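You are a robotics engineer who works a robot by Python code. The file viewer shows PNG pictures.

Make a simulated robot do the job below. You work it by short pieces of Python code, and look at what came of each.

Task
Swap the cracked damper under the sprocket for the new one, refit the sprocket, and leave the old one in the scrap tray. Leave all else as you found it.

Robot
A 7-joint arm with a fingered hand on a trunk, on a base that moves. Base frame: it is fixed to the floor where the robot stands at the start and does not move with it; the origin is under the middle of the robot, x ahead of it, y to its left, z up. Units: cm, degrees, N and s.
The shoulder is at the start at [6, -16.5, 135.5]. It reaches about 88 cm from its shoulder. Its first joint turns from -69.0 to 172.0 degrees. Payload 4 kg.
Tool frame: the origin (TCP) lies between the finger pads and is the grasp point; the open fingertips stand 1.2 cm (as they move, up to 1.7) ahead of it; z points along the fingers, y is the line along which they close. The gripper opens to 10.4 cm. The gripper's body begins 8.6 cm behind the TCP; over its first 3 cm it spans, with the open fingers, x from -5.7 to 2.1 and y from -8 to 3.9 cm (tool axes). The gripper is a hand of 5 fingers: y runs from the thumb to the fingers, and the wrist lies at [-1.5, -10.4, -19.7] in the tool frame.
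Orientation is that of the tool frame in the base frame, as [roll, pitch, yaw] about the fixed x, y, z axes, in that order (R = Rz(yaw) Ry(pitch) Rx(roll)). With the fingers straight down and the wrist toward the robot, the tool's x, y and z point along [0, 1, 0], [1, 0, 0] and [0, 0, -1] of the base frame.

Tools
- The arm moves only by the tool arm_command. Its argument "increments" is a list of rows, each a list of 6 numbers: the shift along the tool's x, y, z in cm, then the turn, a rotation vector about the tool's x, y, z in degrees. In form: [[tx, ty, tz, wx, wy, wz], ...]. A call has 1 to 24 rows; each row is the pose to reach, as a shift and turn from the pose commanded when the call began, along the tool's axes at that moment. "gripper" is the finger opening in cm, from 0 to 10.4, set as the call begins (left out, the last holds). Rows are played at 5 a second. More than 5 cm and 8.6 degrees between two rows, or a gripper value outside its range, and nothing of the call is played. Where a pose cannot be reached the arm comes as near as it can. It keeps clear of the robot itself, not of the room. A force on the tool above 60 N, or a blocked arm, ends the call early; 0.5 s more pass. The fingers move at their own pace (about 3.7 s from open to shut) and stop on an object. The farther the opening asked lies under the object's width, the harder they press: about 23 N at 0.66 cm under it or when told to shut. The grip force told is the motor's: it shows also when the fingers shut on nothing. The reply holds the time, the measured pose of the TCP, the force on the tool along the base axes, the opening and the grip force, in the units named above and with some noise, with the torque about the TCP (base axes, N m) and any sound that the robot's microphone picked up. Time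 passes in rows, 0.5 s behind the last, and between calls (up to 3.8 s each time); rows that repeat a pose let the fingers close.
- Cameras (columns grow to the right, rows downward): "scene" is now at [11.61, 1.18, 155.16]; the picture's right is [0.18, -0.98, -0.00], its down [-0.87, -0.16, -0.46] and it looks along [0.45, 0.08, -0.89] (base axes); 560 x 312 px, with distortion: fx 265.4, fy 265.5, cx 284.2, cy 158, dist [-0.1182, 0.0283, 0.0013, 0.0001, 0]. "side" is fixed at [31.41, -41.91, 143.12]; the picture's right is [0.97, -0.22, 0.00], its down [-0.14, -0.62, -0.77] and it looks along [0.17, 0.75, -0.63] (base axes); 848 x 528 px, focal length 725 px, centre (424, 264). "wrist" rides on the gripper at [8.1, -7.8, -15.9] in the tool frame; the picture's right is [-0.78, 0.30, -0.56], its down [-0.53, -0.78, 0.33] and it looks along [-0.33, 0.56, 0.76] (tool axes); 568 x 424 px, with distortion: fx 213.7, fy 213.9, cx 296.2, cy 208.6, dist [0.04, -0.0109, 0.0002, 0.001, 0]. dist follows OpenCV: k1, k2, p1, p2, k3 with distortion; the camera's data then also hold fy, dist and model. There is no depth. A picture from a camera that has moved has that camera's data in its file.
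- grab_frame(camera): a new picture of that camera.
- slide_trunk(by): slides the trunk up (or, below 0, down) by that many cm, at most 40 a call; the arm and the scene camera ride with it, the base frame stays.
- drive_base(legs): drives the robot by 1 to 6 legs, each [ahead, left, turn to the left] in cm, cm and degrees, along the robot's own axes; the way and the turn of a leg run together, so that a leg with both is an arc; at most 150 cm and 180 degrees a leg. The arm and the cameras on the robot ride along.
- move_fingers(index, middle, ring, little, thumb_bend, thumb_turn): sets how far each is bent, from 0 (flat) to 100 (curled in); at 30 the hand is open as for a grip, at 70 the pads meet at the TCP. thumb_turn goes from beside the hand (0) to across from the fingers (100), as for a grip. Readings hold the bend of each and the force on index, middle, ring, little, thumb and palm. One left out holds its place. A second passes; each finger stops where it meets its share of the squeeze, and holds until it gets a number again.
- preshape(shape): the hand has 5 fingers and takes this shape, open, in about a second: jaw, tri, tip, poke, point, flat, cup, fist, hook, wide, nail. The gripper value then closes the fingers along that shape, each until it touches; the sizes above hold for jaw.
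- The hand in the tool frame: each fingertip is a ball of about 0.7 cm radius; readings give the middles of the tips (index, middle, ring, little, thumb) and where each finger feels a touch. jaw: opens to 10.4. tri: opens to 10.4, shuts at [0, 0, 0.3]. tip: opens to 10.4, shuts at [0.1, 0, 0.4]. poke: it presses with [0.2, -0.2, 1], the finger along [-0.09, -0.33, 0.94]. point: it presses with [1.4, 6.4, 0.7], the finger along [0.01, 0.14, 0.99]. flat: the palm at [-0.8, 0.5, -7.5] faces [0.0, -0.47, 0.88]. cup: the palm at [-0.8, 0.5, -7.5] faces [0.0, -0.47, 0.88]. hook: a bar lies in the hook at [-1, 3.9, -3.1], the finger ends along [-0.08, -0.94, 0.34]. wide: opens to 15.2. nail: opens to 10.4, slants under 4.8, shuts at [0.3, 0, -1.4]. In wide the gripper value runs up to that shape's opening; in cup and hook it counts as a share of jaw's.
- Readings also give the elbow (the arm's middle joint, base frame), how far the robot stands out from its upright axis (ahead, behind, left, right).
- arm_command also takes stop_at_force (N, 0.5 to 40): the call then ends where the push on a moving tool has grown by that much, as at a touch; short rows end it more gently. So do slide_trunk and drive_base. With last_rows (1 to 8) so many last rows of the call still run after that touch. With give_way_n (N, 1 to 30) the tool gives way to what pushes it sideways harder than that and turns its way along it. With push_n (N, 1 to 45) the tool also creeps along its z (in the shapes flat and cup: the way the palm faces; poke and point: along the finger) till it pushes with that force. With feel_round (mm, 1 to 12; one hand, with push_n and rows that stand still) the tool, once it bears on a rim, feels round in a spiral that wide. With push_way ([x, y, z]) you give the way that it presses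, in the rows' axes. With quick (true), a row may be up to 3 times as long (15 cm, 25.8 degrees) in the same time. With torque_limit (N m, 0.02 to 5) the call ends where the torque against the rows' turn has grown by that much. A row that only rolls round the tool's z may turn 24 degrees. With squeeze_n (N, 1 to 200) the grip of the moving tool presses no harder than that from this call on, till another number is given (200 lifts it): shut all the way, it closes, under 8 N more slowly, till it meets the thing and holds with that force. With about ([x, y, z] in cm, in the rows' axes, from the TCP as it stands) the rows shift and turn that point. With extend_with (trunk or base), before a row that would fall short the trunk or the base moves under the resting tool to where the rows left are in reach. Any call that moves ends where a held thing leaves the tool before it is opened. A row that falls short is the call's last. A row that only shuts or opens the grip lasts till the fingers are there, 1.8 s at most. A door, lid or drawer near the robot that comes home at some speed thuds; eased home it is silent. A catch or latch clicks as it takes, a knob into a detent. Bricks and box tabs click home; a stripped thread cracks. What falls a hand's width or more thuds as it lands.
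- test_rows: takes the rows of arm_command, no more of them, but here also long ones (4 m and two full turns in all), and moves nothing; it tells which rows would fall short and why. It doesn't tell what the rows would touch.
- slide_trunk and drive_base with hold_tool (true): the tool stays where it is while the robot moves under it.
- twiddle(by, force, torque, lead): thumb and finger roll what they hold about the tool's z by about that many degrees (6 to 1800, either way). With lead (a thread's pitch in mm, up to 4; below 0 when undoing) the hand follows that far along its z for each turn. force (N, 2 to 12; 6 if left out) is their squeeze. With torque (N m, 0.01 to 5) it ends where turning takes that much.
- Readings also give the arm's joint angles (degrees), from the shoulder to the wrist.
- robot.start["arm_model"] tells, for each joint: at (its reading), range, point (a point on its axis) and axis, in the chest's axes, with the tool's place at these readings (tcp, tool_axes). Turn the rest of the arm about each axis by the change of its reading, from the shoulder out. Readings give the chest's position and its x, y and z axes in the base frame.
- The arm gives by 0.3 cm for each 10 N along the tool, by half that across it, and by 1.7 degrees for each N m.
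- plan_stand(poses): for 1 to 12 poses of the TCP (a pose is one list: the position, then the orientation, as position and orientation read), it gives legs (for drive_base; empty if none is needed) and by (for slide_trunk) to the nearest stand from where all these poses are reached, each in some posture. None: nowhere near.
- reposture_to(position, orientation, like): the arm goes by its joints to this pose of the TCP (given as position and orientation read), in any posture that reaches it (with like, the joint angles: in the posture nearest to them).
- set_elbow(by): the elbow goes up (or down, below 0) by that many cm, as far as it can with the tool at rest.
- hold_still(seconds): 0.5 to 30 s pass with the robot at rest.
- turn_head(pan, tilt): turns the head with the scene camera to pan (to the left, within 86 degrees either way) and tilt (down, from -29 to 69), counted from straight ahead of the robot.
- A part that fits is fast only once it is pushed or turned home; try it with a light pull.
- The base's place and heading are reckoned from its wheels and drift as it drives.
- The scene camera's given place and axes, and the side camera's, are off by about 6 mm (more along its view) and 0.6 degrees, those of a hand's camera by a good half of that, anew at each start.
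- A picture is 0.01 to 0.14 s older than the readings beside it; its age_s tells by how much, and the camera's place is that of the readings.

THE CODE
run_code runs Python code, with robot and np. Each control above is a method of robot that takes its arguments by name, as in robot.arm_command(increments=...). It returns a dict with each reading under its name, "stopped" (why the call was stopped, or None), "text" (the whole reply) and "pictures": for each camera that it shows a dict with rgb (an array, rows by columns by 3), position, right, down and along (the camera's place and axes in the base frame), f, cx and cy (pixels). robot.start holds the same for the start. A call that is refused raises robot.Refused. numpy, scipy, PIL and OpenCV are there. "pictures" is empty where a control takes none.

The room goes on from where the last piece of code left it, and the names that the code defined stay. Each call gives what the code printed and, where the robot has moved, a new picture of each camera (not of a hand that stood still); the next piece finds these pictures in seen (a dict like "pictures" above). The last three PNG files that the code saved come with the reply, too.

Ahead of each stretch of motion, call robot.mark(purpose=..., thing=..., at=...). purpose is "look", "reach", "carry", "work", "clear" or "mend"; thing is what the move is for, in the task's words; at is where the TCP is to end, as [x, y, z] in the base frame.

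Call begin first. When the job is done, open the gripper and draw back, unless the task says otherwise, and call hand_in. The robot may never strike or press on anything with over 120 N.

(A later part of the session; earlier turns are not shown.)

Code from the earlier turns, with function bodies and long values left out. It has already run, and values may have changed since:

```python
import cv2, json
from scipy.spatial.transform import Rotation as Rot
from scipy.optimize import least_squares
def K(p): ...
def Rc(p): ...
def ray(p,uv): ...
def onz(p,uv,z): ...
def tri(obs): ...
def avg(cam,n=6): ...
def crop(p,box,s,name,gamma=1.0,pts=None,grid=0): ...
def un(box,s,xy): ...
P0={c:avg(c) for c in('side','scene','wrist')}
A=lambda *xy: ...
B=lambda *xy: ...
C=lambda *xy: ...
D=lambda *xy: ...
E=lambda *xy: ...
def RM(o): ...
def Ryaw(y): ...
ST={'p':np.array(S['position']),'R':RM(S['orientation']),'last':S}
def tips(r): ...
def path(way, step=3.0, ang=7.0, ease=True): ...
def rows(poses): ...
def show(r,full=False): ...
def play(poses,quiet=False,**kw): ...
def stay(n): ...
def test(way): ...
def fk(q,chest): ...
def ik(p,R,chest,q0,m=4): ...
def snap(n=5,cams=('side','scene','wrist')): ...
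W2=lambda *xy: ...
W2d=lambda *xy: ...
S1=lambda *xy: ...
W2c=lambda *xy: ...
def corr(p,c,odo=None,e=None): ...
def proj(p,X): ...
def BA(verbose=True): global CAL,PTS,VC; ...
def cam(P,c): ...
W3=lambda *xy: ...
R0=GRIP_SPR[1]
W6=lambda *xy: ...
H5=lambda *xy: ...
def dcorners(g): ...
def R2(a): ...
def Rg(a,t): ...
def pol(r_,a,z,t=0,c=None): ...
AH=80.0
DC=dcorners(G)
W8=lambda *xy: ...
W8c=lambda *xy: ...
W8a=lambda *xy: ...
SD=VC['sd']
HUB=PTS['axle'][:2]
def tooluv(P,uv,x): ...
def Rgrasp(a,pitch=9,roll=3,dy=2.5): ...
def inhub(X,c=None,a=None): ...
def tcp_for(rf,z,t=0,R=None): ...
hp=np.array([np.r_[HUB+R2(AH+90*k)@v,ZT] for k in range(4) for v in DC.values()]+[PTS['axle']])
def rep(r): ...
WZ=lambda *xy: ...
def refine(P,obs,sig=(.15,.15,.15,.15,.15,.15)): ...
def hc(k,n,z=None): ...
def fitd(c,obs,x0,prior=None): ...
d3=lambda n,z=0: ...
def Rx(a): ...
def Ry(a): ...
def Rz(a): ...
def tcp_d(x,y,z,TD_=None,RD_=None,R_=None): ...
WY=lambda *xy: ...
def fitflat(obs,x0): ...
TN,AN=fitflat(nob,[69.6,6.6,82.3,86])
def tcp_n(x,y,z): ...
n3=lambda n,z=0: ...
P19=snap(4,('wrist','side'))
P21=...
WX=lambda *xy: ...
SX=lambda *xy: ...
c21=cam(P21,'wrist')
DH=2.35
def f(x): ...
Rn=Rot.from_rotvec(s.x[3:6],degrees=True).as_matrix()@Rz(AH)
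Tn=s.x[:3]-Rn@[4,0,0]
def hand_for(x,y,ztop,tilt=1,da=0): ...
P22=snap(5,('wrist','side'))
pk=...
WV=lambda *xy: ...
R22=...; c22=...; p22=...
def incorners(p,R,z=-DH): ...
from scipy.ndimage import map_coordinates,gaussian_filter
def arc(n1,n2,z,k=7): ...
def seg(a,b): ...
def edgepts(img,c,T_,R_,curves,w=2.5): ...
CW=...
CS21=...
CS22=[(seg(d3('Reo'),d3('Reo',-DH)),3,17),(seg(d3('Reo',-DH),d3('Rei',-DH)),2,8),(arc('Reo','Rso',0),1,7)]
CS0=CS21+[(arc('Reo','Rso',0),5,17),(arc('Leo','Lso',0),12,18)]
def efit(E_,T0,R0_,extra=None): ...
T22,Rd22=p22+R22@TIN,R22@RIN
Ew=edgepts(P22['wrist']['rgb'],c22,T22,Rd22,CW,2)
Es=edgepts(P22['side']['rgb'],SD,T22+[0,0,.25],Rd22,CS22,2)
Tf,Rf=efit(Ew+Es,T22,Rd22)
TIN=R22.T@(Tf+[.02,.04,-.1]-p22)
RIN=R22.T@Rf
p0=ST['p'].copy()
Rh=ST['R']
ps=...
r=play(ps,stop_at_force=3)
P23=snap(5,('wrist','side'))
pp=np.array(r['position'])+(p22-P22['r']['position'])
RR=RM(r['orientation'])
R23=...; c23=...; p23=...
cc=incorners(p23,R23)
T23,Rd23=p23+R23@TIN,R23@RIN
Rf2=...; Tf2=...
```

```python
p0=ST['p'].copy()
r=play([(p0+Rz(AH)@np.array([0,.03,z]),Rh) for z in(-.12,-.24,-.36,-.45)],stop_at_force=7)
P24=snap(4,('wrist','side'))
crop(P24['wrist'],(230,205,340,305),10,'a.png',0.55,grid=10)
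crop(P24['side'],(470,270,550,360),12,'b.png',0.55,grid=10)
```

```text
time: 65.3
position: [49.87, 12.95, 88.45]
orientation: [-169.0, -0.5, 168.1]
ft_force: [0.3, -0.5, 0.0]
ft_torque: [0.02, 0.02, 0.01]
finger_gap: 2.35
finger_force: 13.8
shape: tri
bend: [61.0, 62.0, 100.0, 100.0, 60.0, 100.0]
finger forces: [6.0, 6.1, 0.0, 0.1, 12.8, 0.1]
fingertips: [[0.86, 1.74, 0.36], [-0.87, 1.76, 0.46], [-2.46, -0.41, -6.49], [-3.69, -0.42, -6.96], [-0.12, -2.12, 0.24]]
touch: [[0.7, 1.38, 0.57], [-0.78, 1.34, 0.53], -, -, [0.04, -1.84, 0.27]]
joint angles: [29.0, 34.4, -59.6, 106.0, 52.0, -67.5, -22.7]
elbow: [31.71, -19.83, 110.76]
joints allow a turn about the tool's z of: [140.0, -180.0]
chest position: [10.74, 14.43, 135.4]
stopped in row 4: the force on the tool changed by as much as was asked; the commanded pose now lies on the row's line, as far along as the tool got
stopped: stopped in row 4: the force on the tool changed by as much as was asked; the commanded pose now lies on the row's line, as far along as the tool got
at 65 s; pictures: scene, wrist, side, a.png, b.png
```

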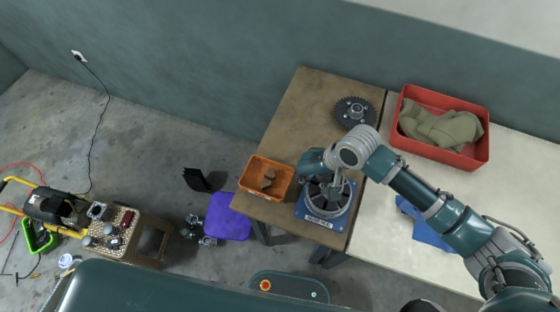

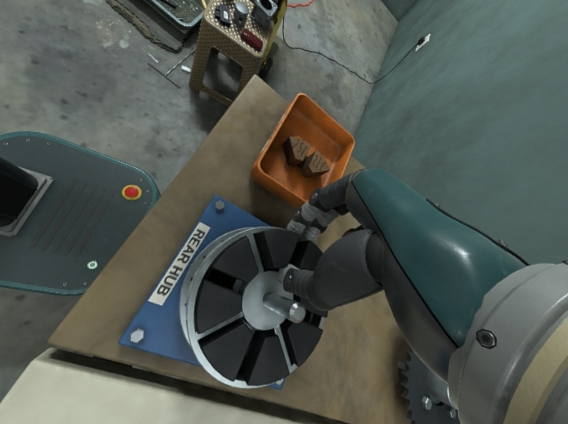

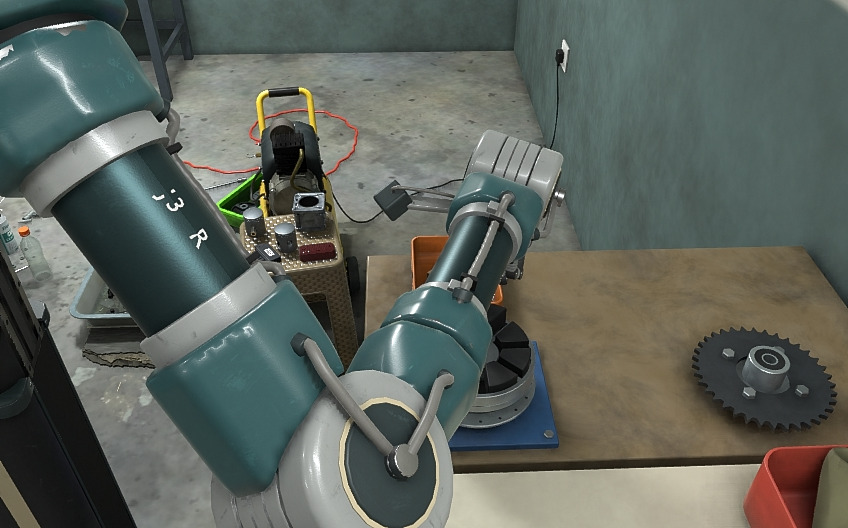

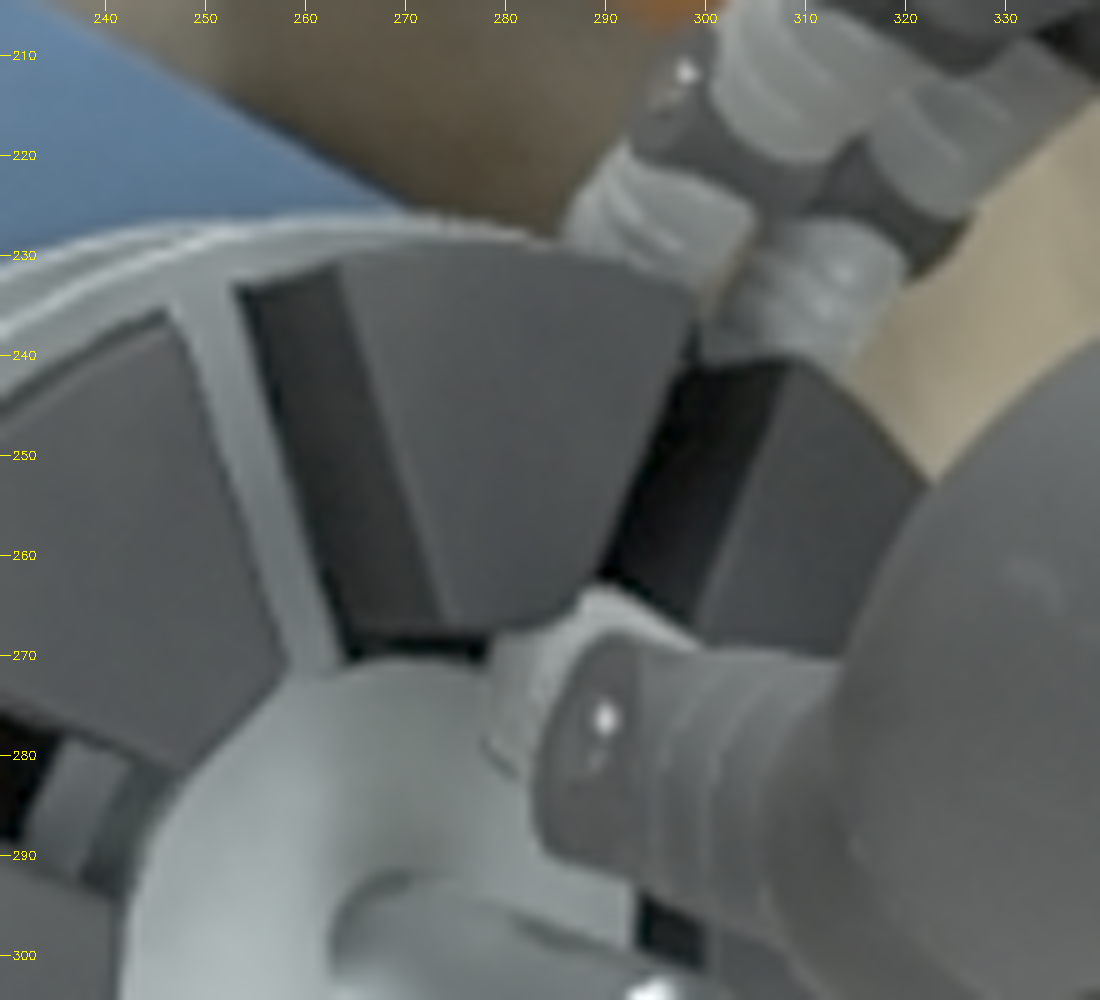

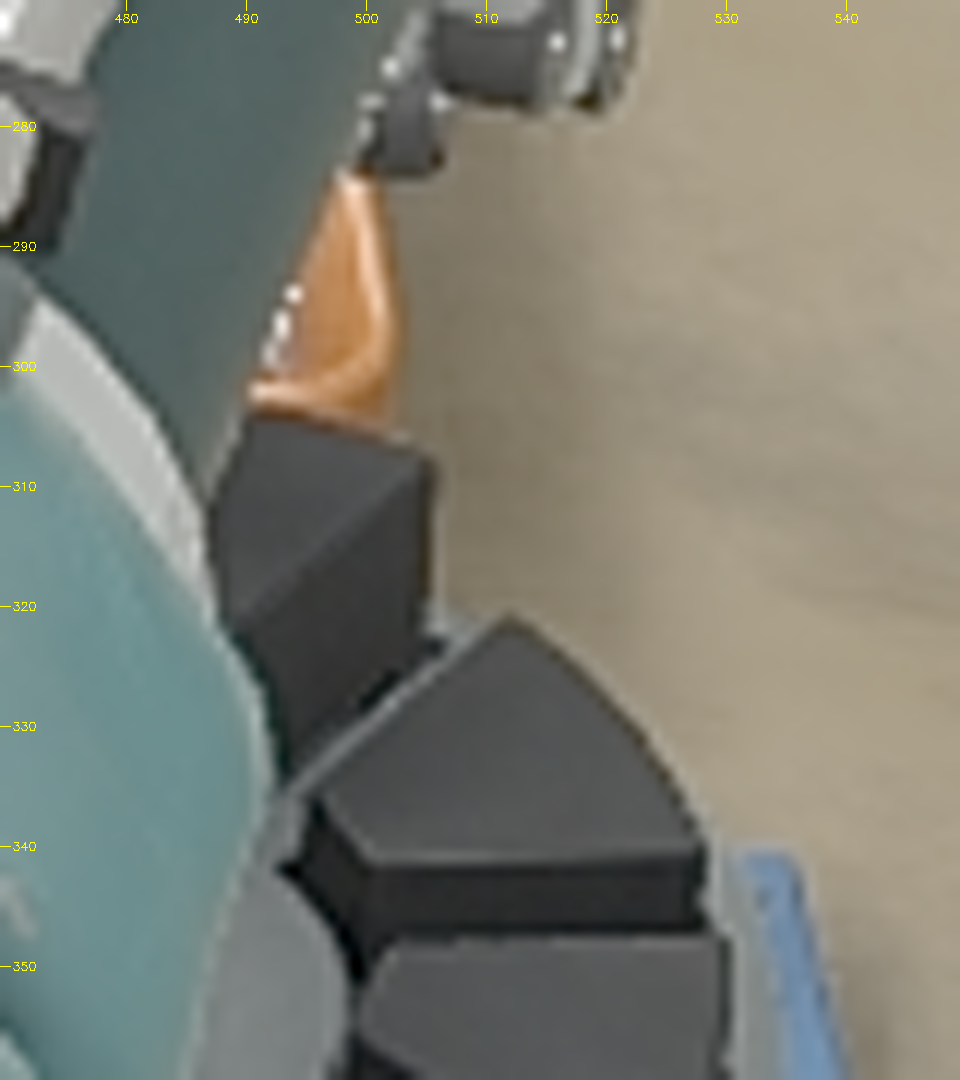

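```python
def track(Pa,Pb,uv,h=7,c='wrist',guess=(0,0),s=5):
    a=np.asarray(Pa[c]['rgb'],np.float32).mean(2);b=np.asarray(Pb[c]['rgb'],np.float32).mean(2)
    t=cv2.getRectSubPix(a,(2*h+1,2*h+1),tuple(map(float,uv)));w=cv2.getRectSubPix(b,(2*(h+s)+1,2*(h+s)+1),(float(uv[0]+guess[0]),float(uv[1]+guess[1])))
    k=8;m=cv2.matchTemplate(cv2.resize(w,None,fx=k,fy=k,interpolation=cv2.INTER_CUBIC),cv2.resize(t,None,fx=k,fy=k,interpolation=cv2.INTER_CUBIC),cv2.TM_CCOEFF_NORMED)
    j=np.unravel_index(m.argmax(),m.shape);return np.array(uv)+guess+np.array([j[1]/k-s,j[0]/k-s])
O23=[(PTS['bNL'],WV(198,111)),(PTS['axle'],WV(829,968)),(PTS['h1Reo'],WV(413,360)),(PTS['pNL'],WV(168,28)),(PTS['h3Rso'],WV(1021,1107)),(PTS['lab2'],WV(125,291)),(PTS['lab1'],WV(42,245)),(PTS['h1Lso'],WV(82,699))]
O24=[(X,track(P23,P24,u)) for X,u in O23];print([b[1]-a[1] for a,b in zip(O23,O24)])
c24,p24,R24=refine(P24,O24)
T24,Rd24=p24+R24@TIN,R24@RIN
Tf3,Rf3=efit(edgepts(P24['wrist']['rgb'],c24,T24+[0,-.1,0],Rd24,[CW[i] for i in(2,5,6,7,8,9,0)],1.5)+edgepts(P24['side']['rgb'],SD,T24+[0,-.1,0],Rd24,[CS22[0],CS22[2],(seg(d3('Reo'),d3('Rei')),3,17)],2),T24,Rd24)
print({n:inhub(Tf3+Rf3@d3(n,-DH))[0]-np.r_[DC[n],0] for n in DC})
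print({n:inhub(Tf3+Rf3@d3(n))[0]-np.r_[DC[n],0] for n in DC})
crop(P24['wrist'],(245,220,315,285),16,'a.png',0.4,grid=10,pts=proj(c24,[Tf3+Rf3@d3(n,z) for n in DC for z in (0,-DH)]))
```

```text
[array([0.12, 1.38]), array([0.5 , 2.38]), array([0.12, 1.5 ]), array([0.12, 1.12]), array([0.5 , 1.62]), array([0.  , 1.12]), array([0.  , 1.12]), array([0.  , 1.88])]
refine [-0.12 -0.01 -0.    0.11 -0.07 -0.01] res 0.4754911579733002 tcp seen [49.74 12.96 88.38] read [49.87, 12.95, 88.45]
efit [ 0.06 -0.11  0.08 -2.1   0.05  0.01] res 0.33998809761670096 58
{'Lsi': array([-0.05,  0.02, 87.06]), 'Lei': array([-0.04,  0.02, 87.07]), 'Lso': array([-0.05,  0.  , 86.95]), 'Leo': array([-0.03,  0.01, 86.96]), 'Rsi': array([-0.06,  0.02, 87.08]), 'Rei': array([-0.06,  0.02, 87.11]), 'Rso': array([-0.06,  0.  , 86.96]), 'Reo': array([-0.08,  0.01, 87.05])}
{'Lsi': array([ 0.04,  0.05, 89.41]), 'Lei': array([ 0.05,  0.05, 89.42]), 'Lso': array([ 0.04,  0.03, 89.29]), 'Leo': array([ 0.06,  0.04, 89.3 ]), 'Rsi': array([ 0.04,  0.05, 89.43]), 'Rei': array([ 0.03,  0.05, 89.46]), 'Rso': array([ 0.03,  0.03, 89.31]), 'Reo': array([ 0.02,  0.04, 89.4 ])}
at 65 s; pictures: a.png
```

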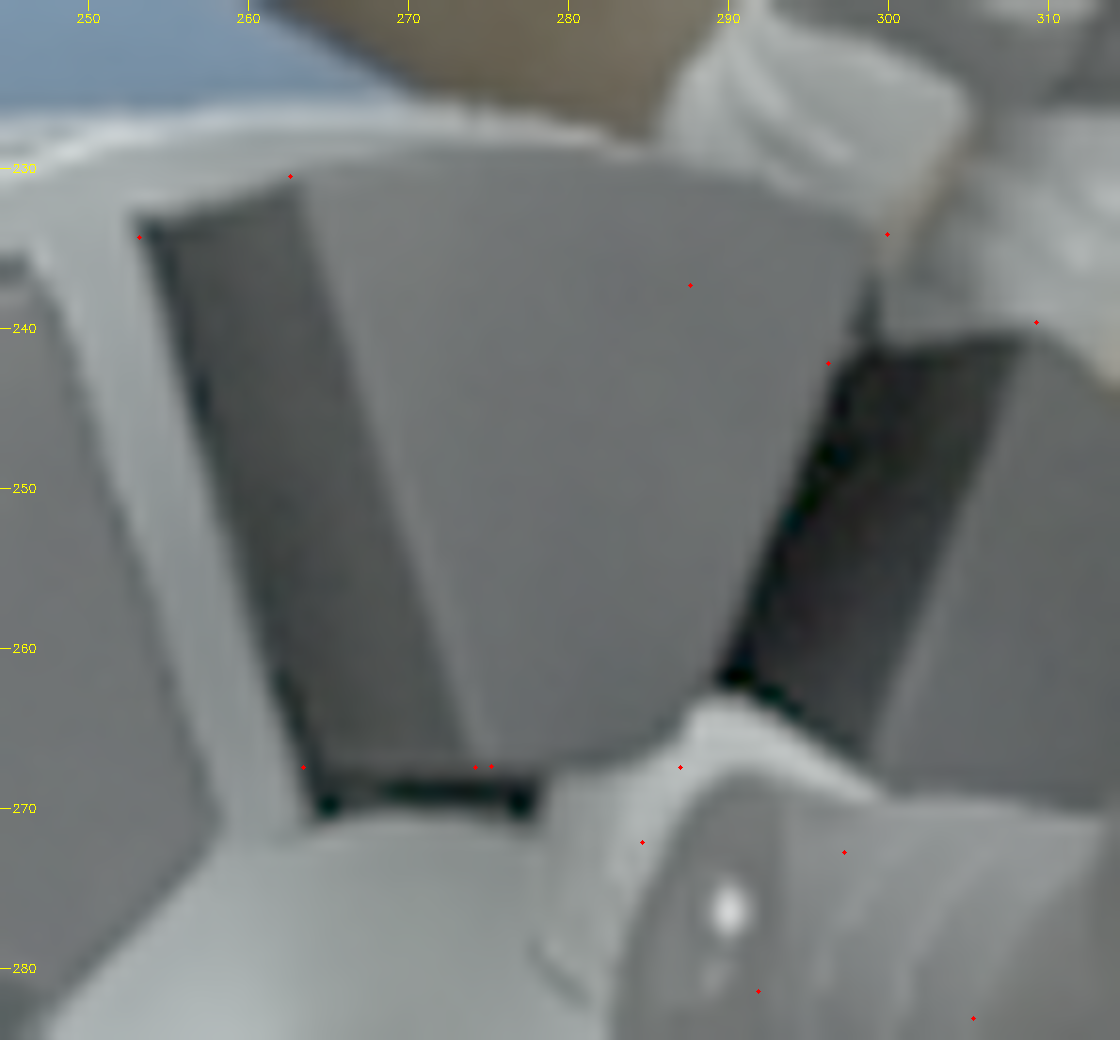

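```python
robot.mark(purpose='carry',thing='new damper',at=ST['p'].tolist())
r=play(stay(4),gripper=3.5)
P25=snap(4,('wrist','side'))
hp0=[hc(0,n) for n in DC]
crop(P25['wrist'],(195,190,345,350),8,'a.png',0.55,grid=10,pts=proj(c24,hp0))
crop(P25['side'],(470,270,550,360),12,'b.png',0.55,grid=10,pts=proj(SD,hp0))
```

```text
time: 67.2
position: [49.82, 13.0, 88.46]
orientation: [-168.9, -0.6, 168.2]
ft_force: [1.5, 6.5, -2.5]
mean force: [0.62, 2.35, -0.22]
ft_torque: [-0.03, 0.04, 0.01]
finger_gap: 3.49
finger_force: 0.1
shape: tri
bend: [56.0, 57.0, 100.0, 100.0, 56.0, 100.0]
finger forces: [0.0, 0.0, 0.1, 0.0, 5.4, 0.0]
fingertips: [[0.85, 2.4, 0.4], [-0.91, 2.48, 0.42], [-2.46, -0.41, -6.49], [-3.69, -0.42, -6.96], [-0.04, -2.53, 0.29]]
touch: [-, -, -, -, [-0.18, -4.33, -1.57]]
joint angles: [28.9, 34.5, -59.6, 106.2, 51.9, -67.5, -22.7]
elbow: [31.71, -19.83, 110.76]
joints allow a turn about the tool's z of: [140.0, -180.0]
chest position: [10.88, 14.39, 135.55]
stopped: None
at 67 s; pictures: scene, wrist, side, a.png, b.png
```

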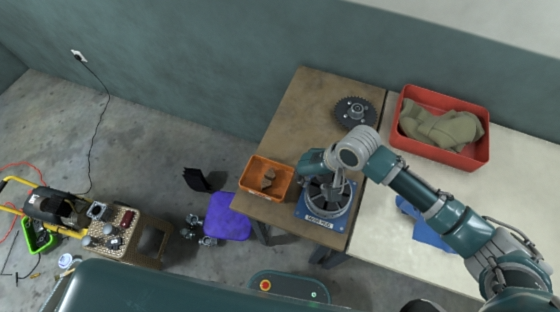

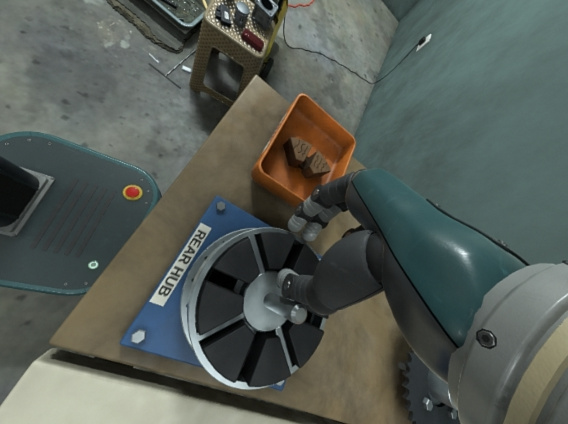

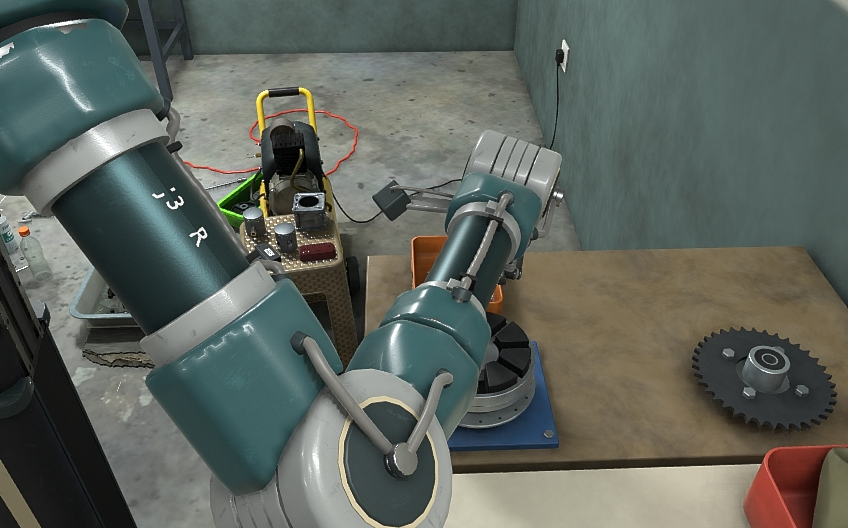

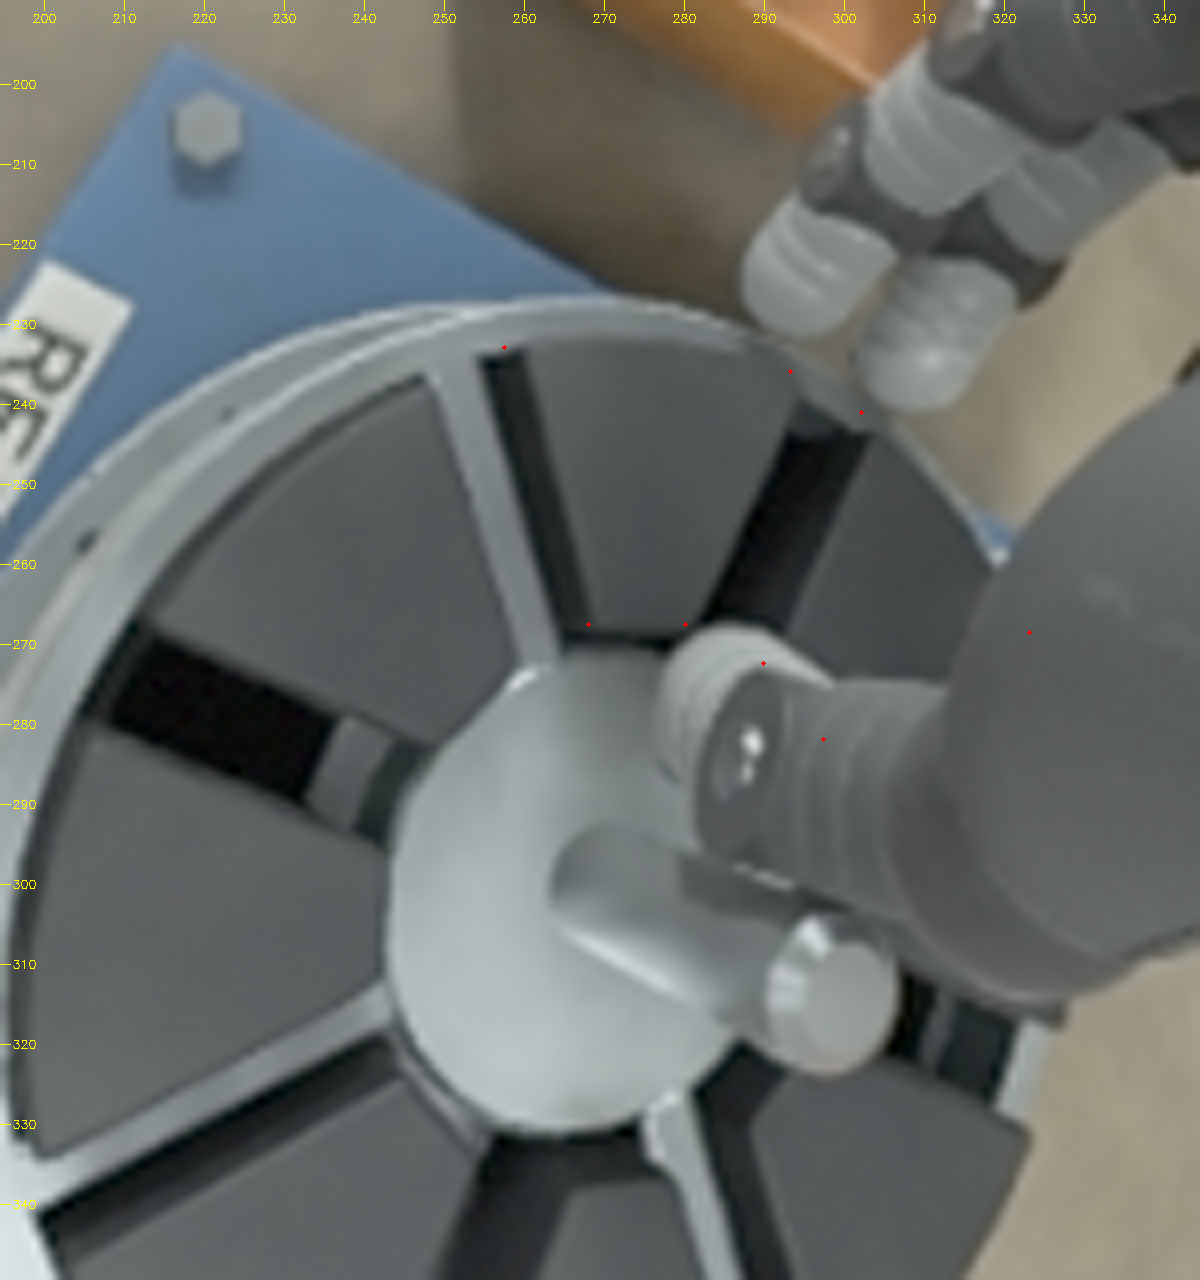

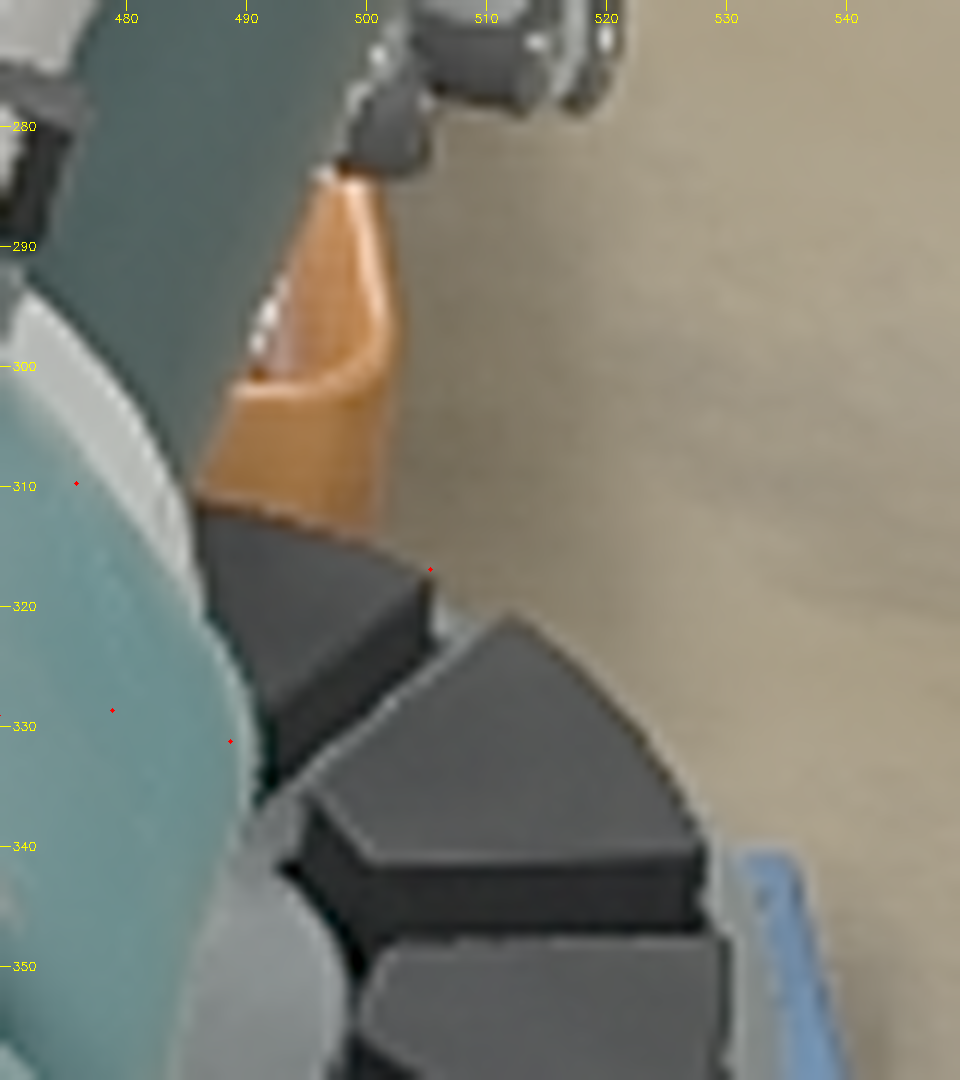

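```python
robot.mark(purpose='clear',thing='new damper',at=[51,15,92.5])
p0=ST['p'].copy()
r=play([(p0+Rz(AH)@np.array(d),Rh) for d in[(.15,0,.35),(.35,0,1.0),(.8,-.1,2.0),(1.5,-.4,3.2),(2.1,-1.2,4.3)]],quiet=True)
print(r['position'],r['ft_force'],r['finger forces'],r['stopped'])
P26=snap(4,('wrist','side'))
crop(P26['wrist'],(185,190,345,390),6,'a.png',0.55,grid=10,pts=proj(cam(P26,'wrist'),hp))
robot.mark(purpose='reach',thing='sprocket',at=[80.5,2.3,84.1])
ps=path([([58,13,94],Rg(58,8)),([72,6,93],Rg(12,2)),([79.5,2.7,90.5],R0),([80.5,2.3,88.3],R0)],step=3.0,ang=7.5)
tt=robot.test_rows(increments=rows(ps+[(np.array([80.5,2.3,84]),R0)]))['text'];print(len(ps),tt)
if tt.startswith('every') and not r['stopped']:
    r=play(ps,gripper=6.3)
    P27=snap(4)
    crop(P27['wrist'],(150,150,400,400),5,'b.png',0.7,grid=20)
    crop(P27['scene'],(295,160,365,230),16,'c.png',0.6,grid=10)
```

```text
[51.33, 14.87, 92.9] [-0.2, -0.2, -0.2] [0.1, 0.1, 0.0, 0.0, 0.0, 0.0] None
14 every row is in reach
fingertips at the last pose, as now bent (base frame): [[83.0, 2.7, 83.7], [82.8, 0.9, 83.7], [79.4, -0.1, 89.8], [79.1, -1.2, 90.4], [77.9, 2.7, 83.8]]
time: 72.0
position: [80.45, 2.18, 88.47]
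orientation: [-179.6, -0.5, 80.4]
ft_force: [0.5, 0.0, 0.1]
ft_torque: [0.0, 0.0, -0.03]
finger_gap: 6.48
finger_force: 0.0
shape: tri
bend: [46.0, 46.0, 95.0, 96.0, 45.0, 99.0]
finger forces: [0.0, 0.0, 0.0, 0.0, 0.0, 0.0]
fingertips: [[0.9, 3.82, 0.38], [-0.95, 3.82, 0.38], [-2.46, -0.67, -5.65], [-3.57, -0.86, -6.23], [-0.05, -3.93, 0.3]]
joint angles: [41.1, 13.5, -37.8, 57.8, 10.8, -57.1, 39.3]
elbow: [39.51, -8.57, 111.43]
joints allow a turn about the tool's z of: [60.0, -70.0]
chest position: [11.1, 14.23, 135.45]
stopped: None
at 72 s; pictures: scene, wrist, side, a.png, b.png, c.png
```

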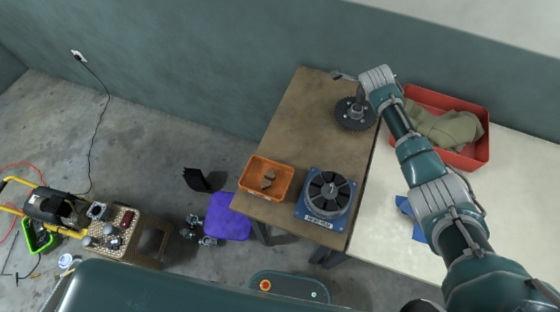

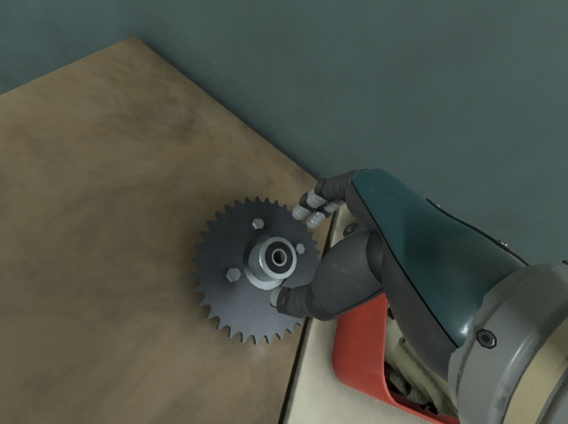

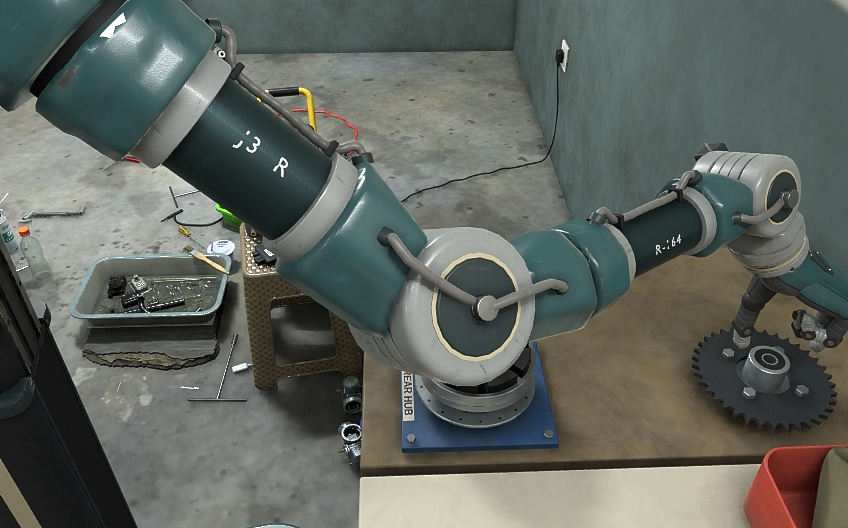

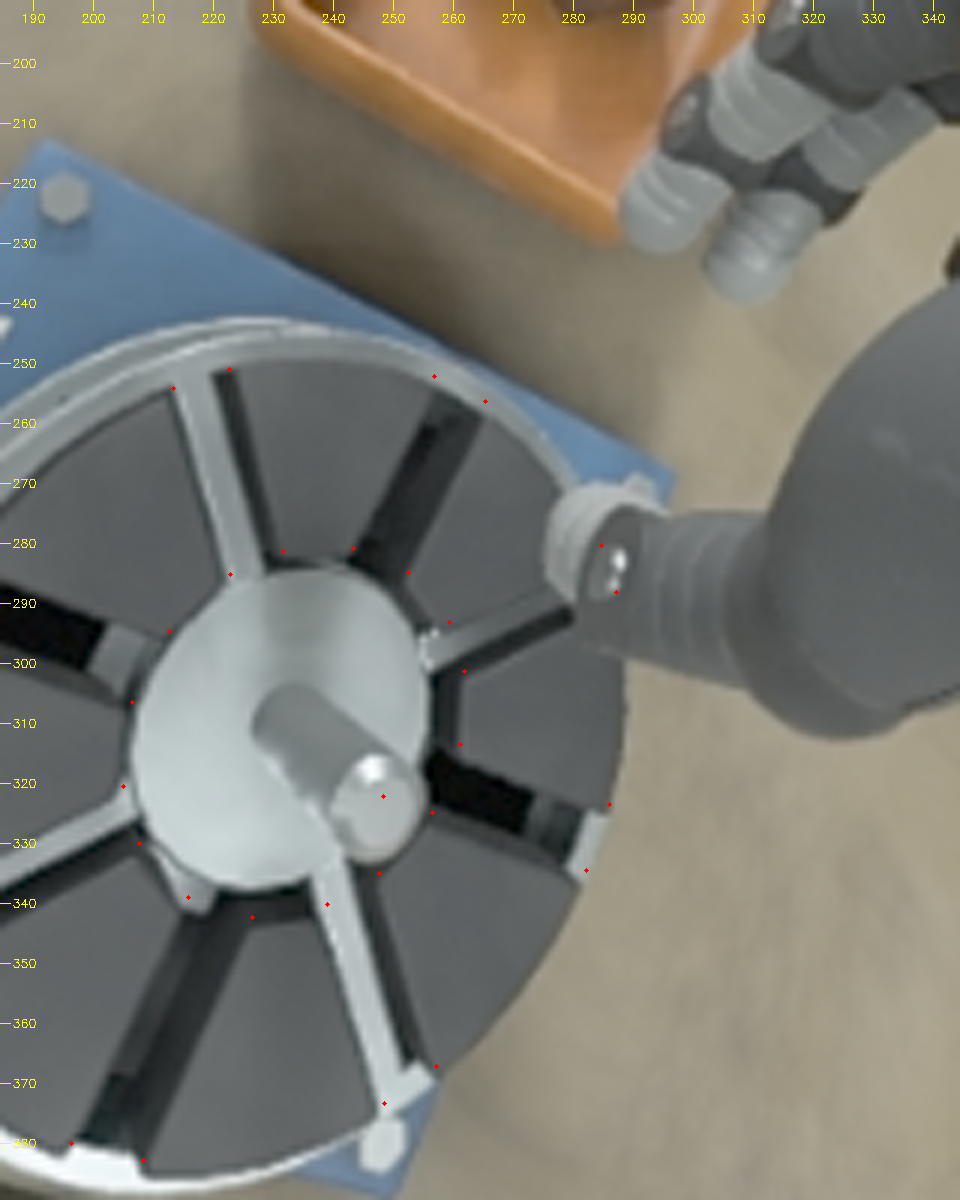

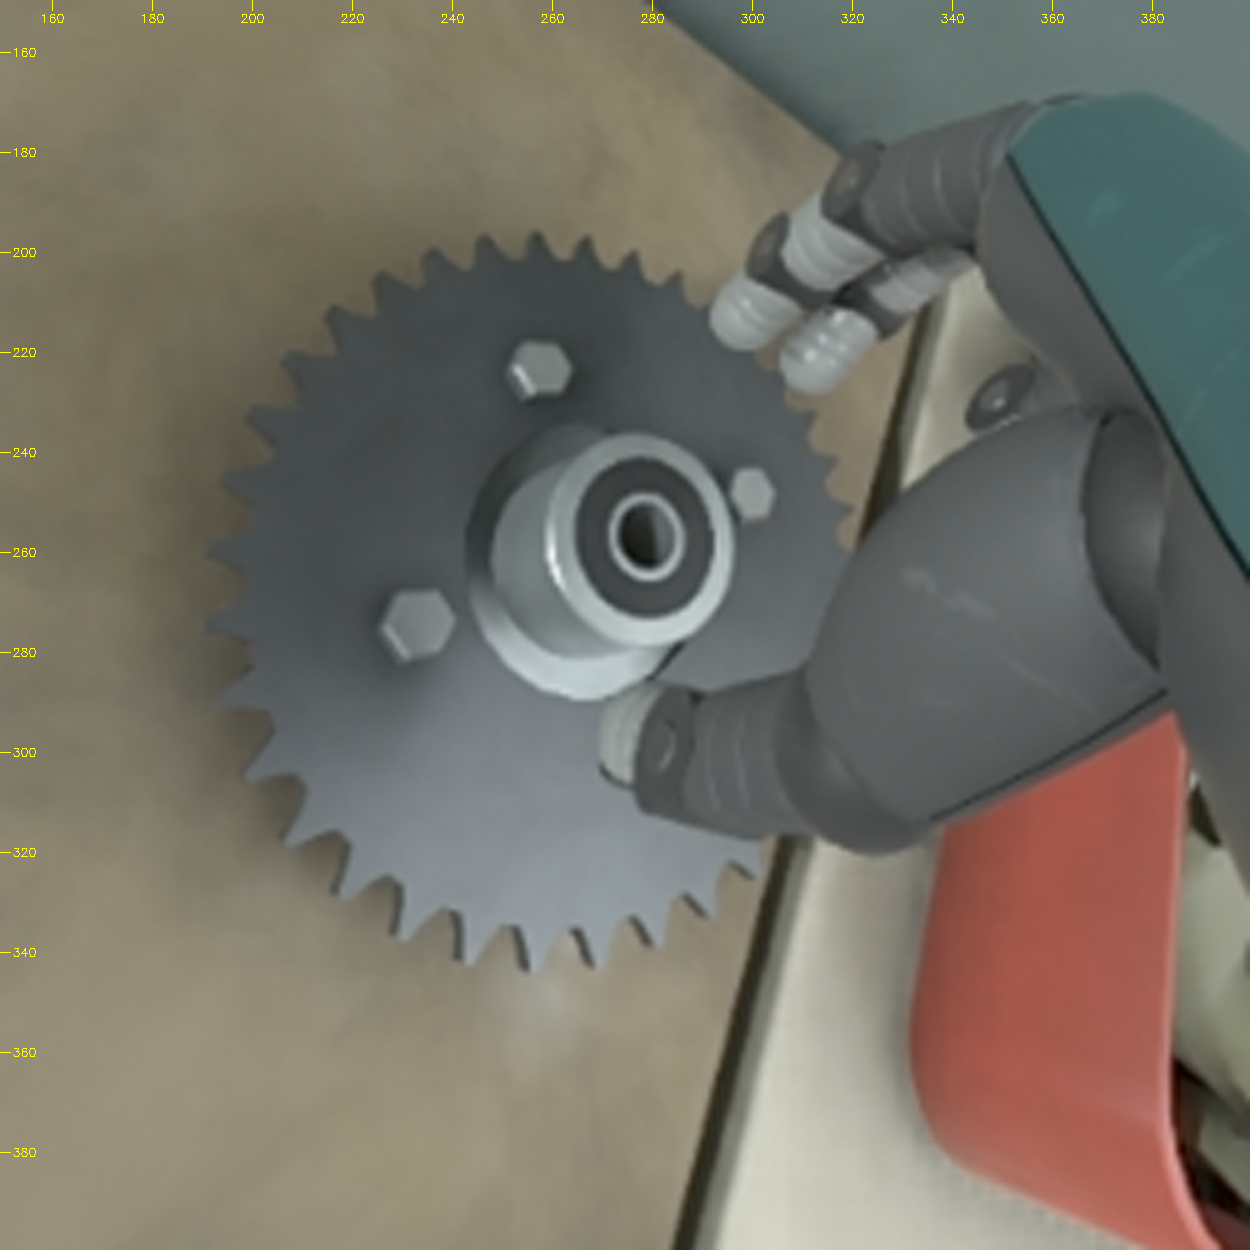

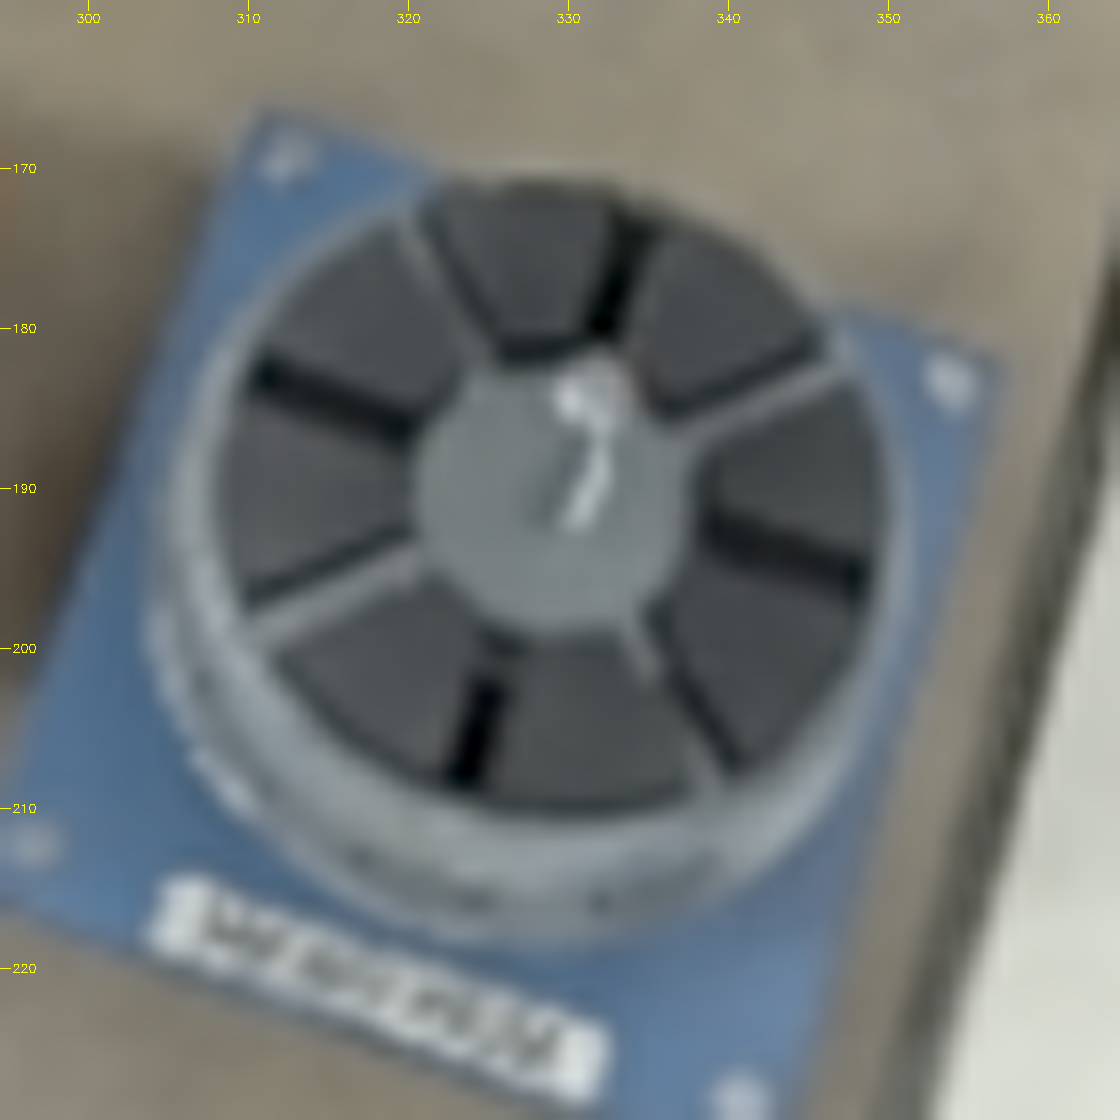

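```python
SPR={n:PTS[n]-np.r_[HUB,PTS['boss'][2]] for n in('boss','sb1','sb2','sb3','sb4')};print(SPR,PTS['boss'])
c27=cam(P27,'wrist')
TS,AS=fitflat([(c27,SPR[n],W3(*u)) for n,u in{'boss':(646,536),'sb2':(754,492),'sb3':(546,365),'sb4':(423,622)}.items()],[80.5,2.2,85.3,0])
b=onz(c27,W3(646,536),85.28);print(b)
goal=np.r_[b[:2]+[-.05,.2],84.2]
ST['p']=np.array([80.48,2.25,88.38])
ps=path([(np.r_[goal[:2],86.5],R0),(goal,R0)],step=1.0)
r=play(ps,stop_at_force=5,quiet=True);print(goal,r['position'],r['stopped'],r['finger forces'])
if not r['stopped']:
    r=play(stay(4),gripper=0,squeeze_n=200)
P28=snap(4,('wrist','side'))
crop(P28['wrist'],(150,150,400,400),5,'b.png',0.7,grid=20)
```

```text
{'boss': array([ 0.01, -0.01,  0.  ]), 'sb1': array([-3.4, -2.3, -1.7]), 'sb2': array([ 2.33, -3.43, -1.69]), 'sb3': array([ 3.41,  2.3 , -1.7 ]), 'sb4': array([-2.32,  3.36, -1.71])} [49.13  8.55 91.53]
flat [80.42  2.18 85.39  0.88] 0.11353086037125654
[80.45  2.11 85.28]
[80.4   2.31 84.2 ] [80.41, 2.34, 84.18] None [0.0, 0.0, 0.0, 0.1, 0.0, 0.1]
time: 76.8
position: [80.45, 2.34, 84.16]
orientation: [-179.8, -0.4, 80.2]
ft_force: [1.9, -0.6, -0.2]
mean force: [1.02, 0.11, -0.02]
ft_torque: [-0.01, -0.07, -0.02]
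finger_gap: 3.05
finger_force: 23.2
shape: tri
bend: [58.0, 58.0, 100.0, 100.0, 56.0, 100.0]
finger forces: [12.8, 10.6, 0.0, 0.1, 21.5, 0.0]
fingertips: [[0.89, 2.24, 0.46], [-0.89, 2.28, 0.45], [-2.39, -0.58, -6.36], [-3.66, -0.67, -6.94], [0.05, -2.51, 0.33]]
touch: [[0.83, 1.8, 0.43], [-0.79, 1.89, 0.35], -, -, [-0.01, -2.14, 0.35]]
joint angles: [41.0, 10.7, -38.3, 48.7, 8.8, -49.3, 39.9]
elbow: [39.81, -6.98, 111.18]
joints allow a turn about the tool's z of: [40.0, -50.0]
chest position: [11.04, 14.41, 135.56]
stopped: None
at 77 s; pictures: scene, wrist, side, b.png
```

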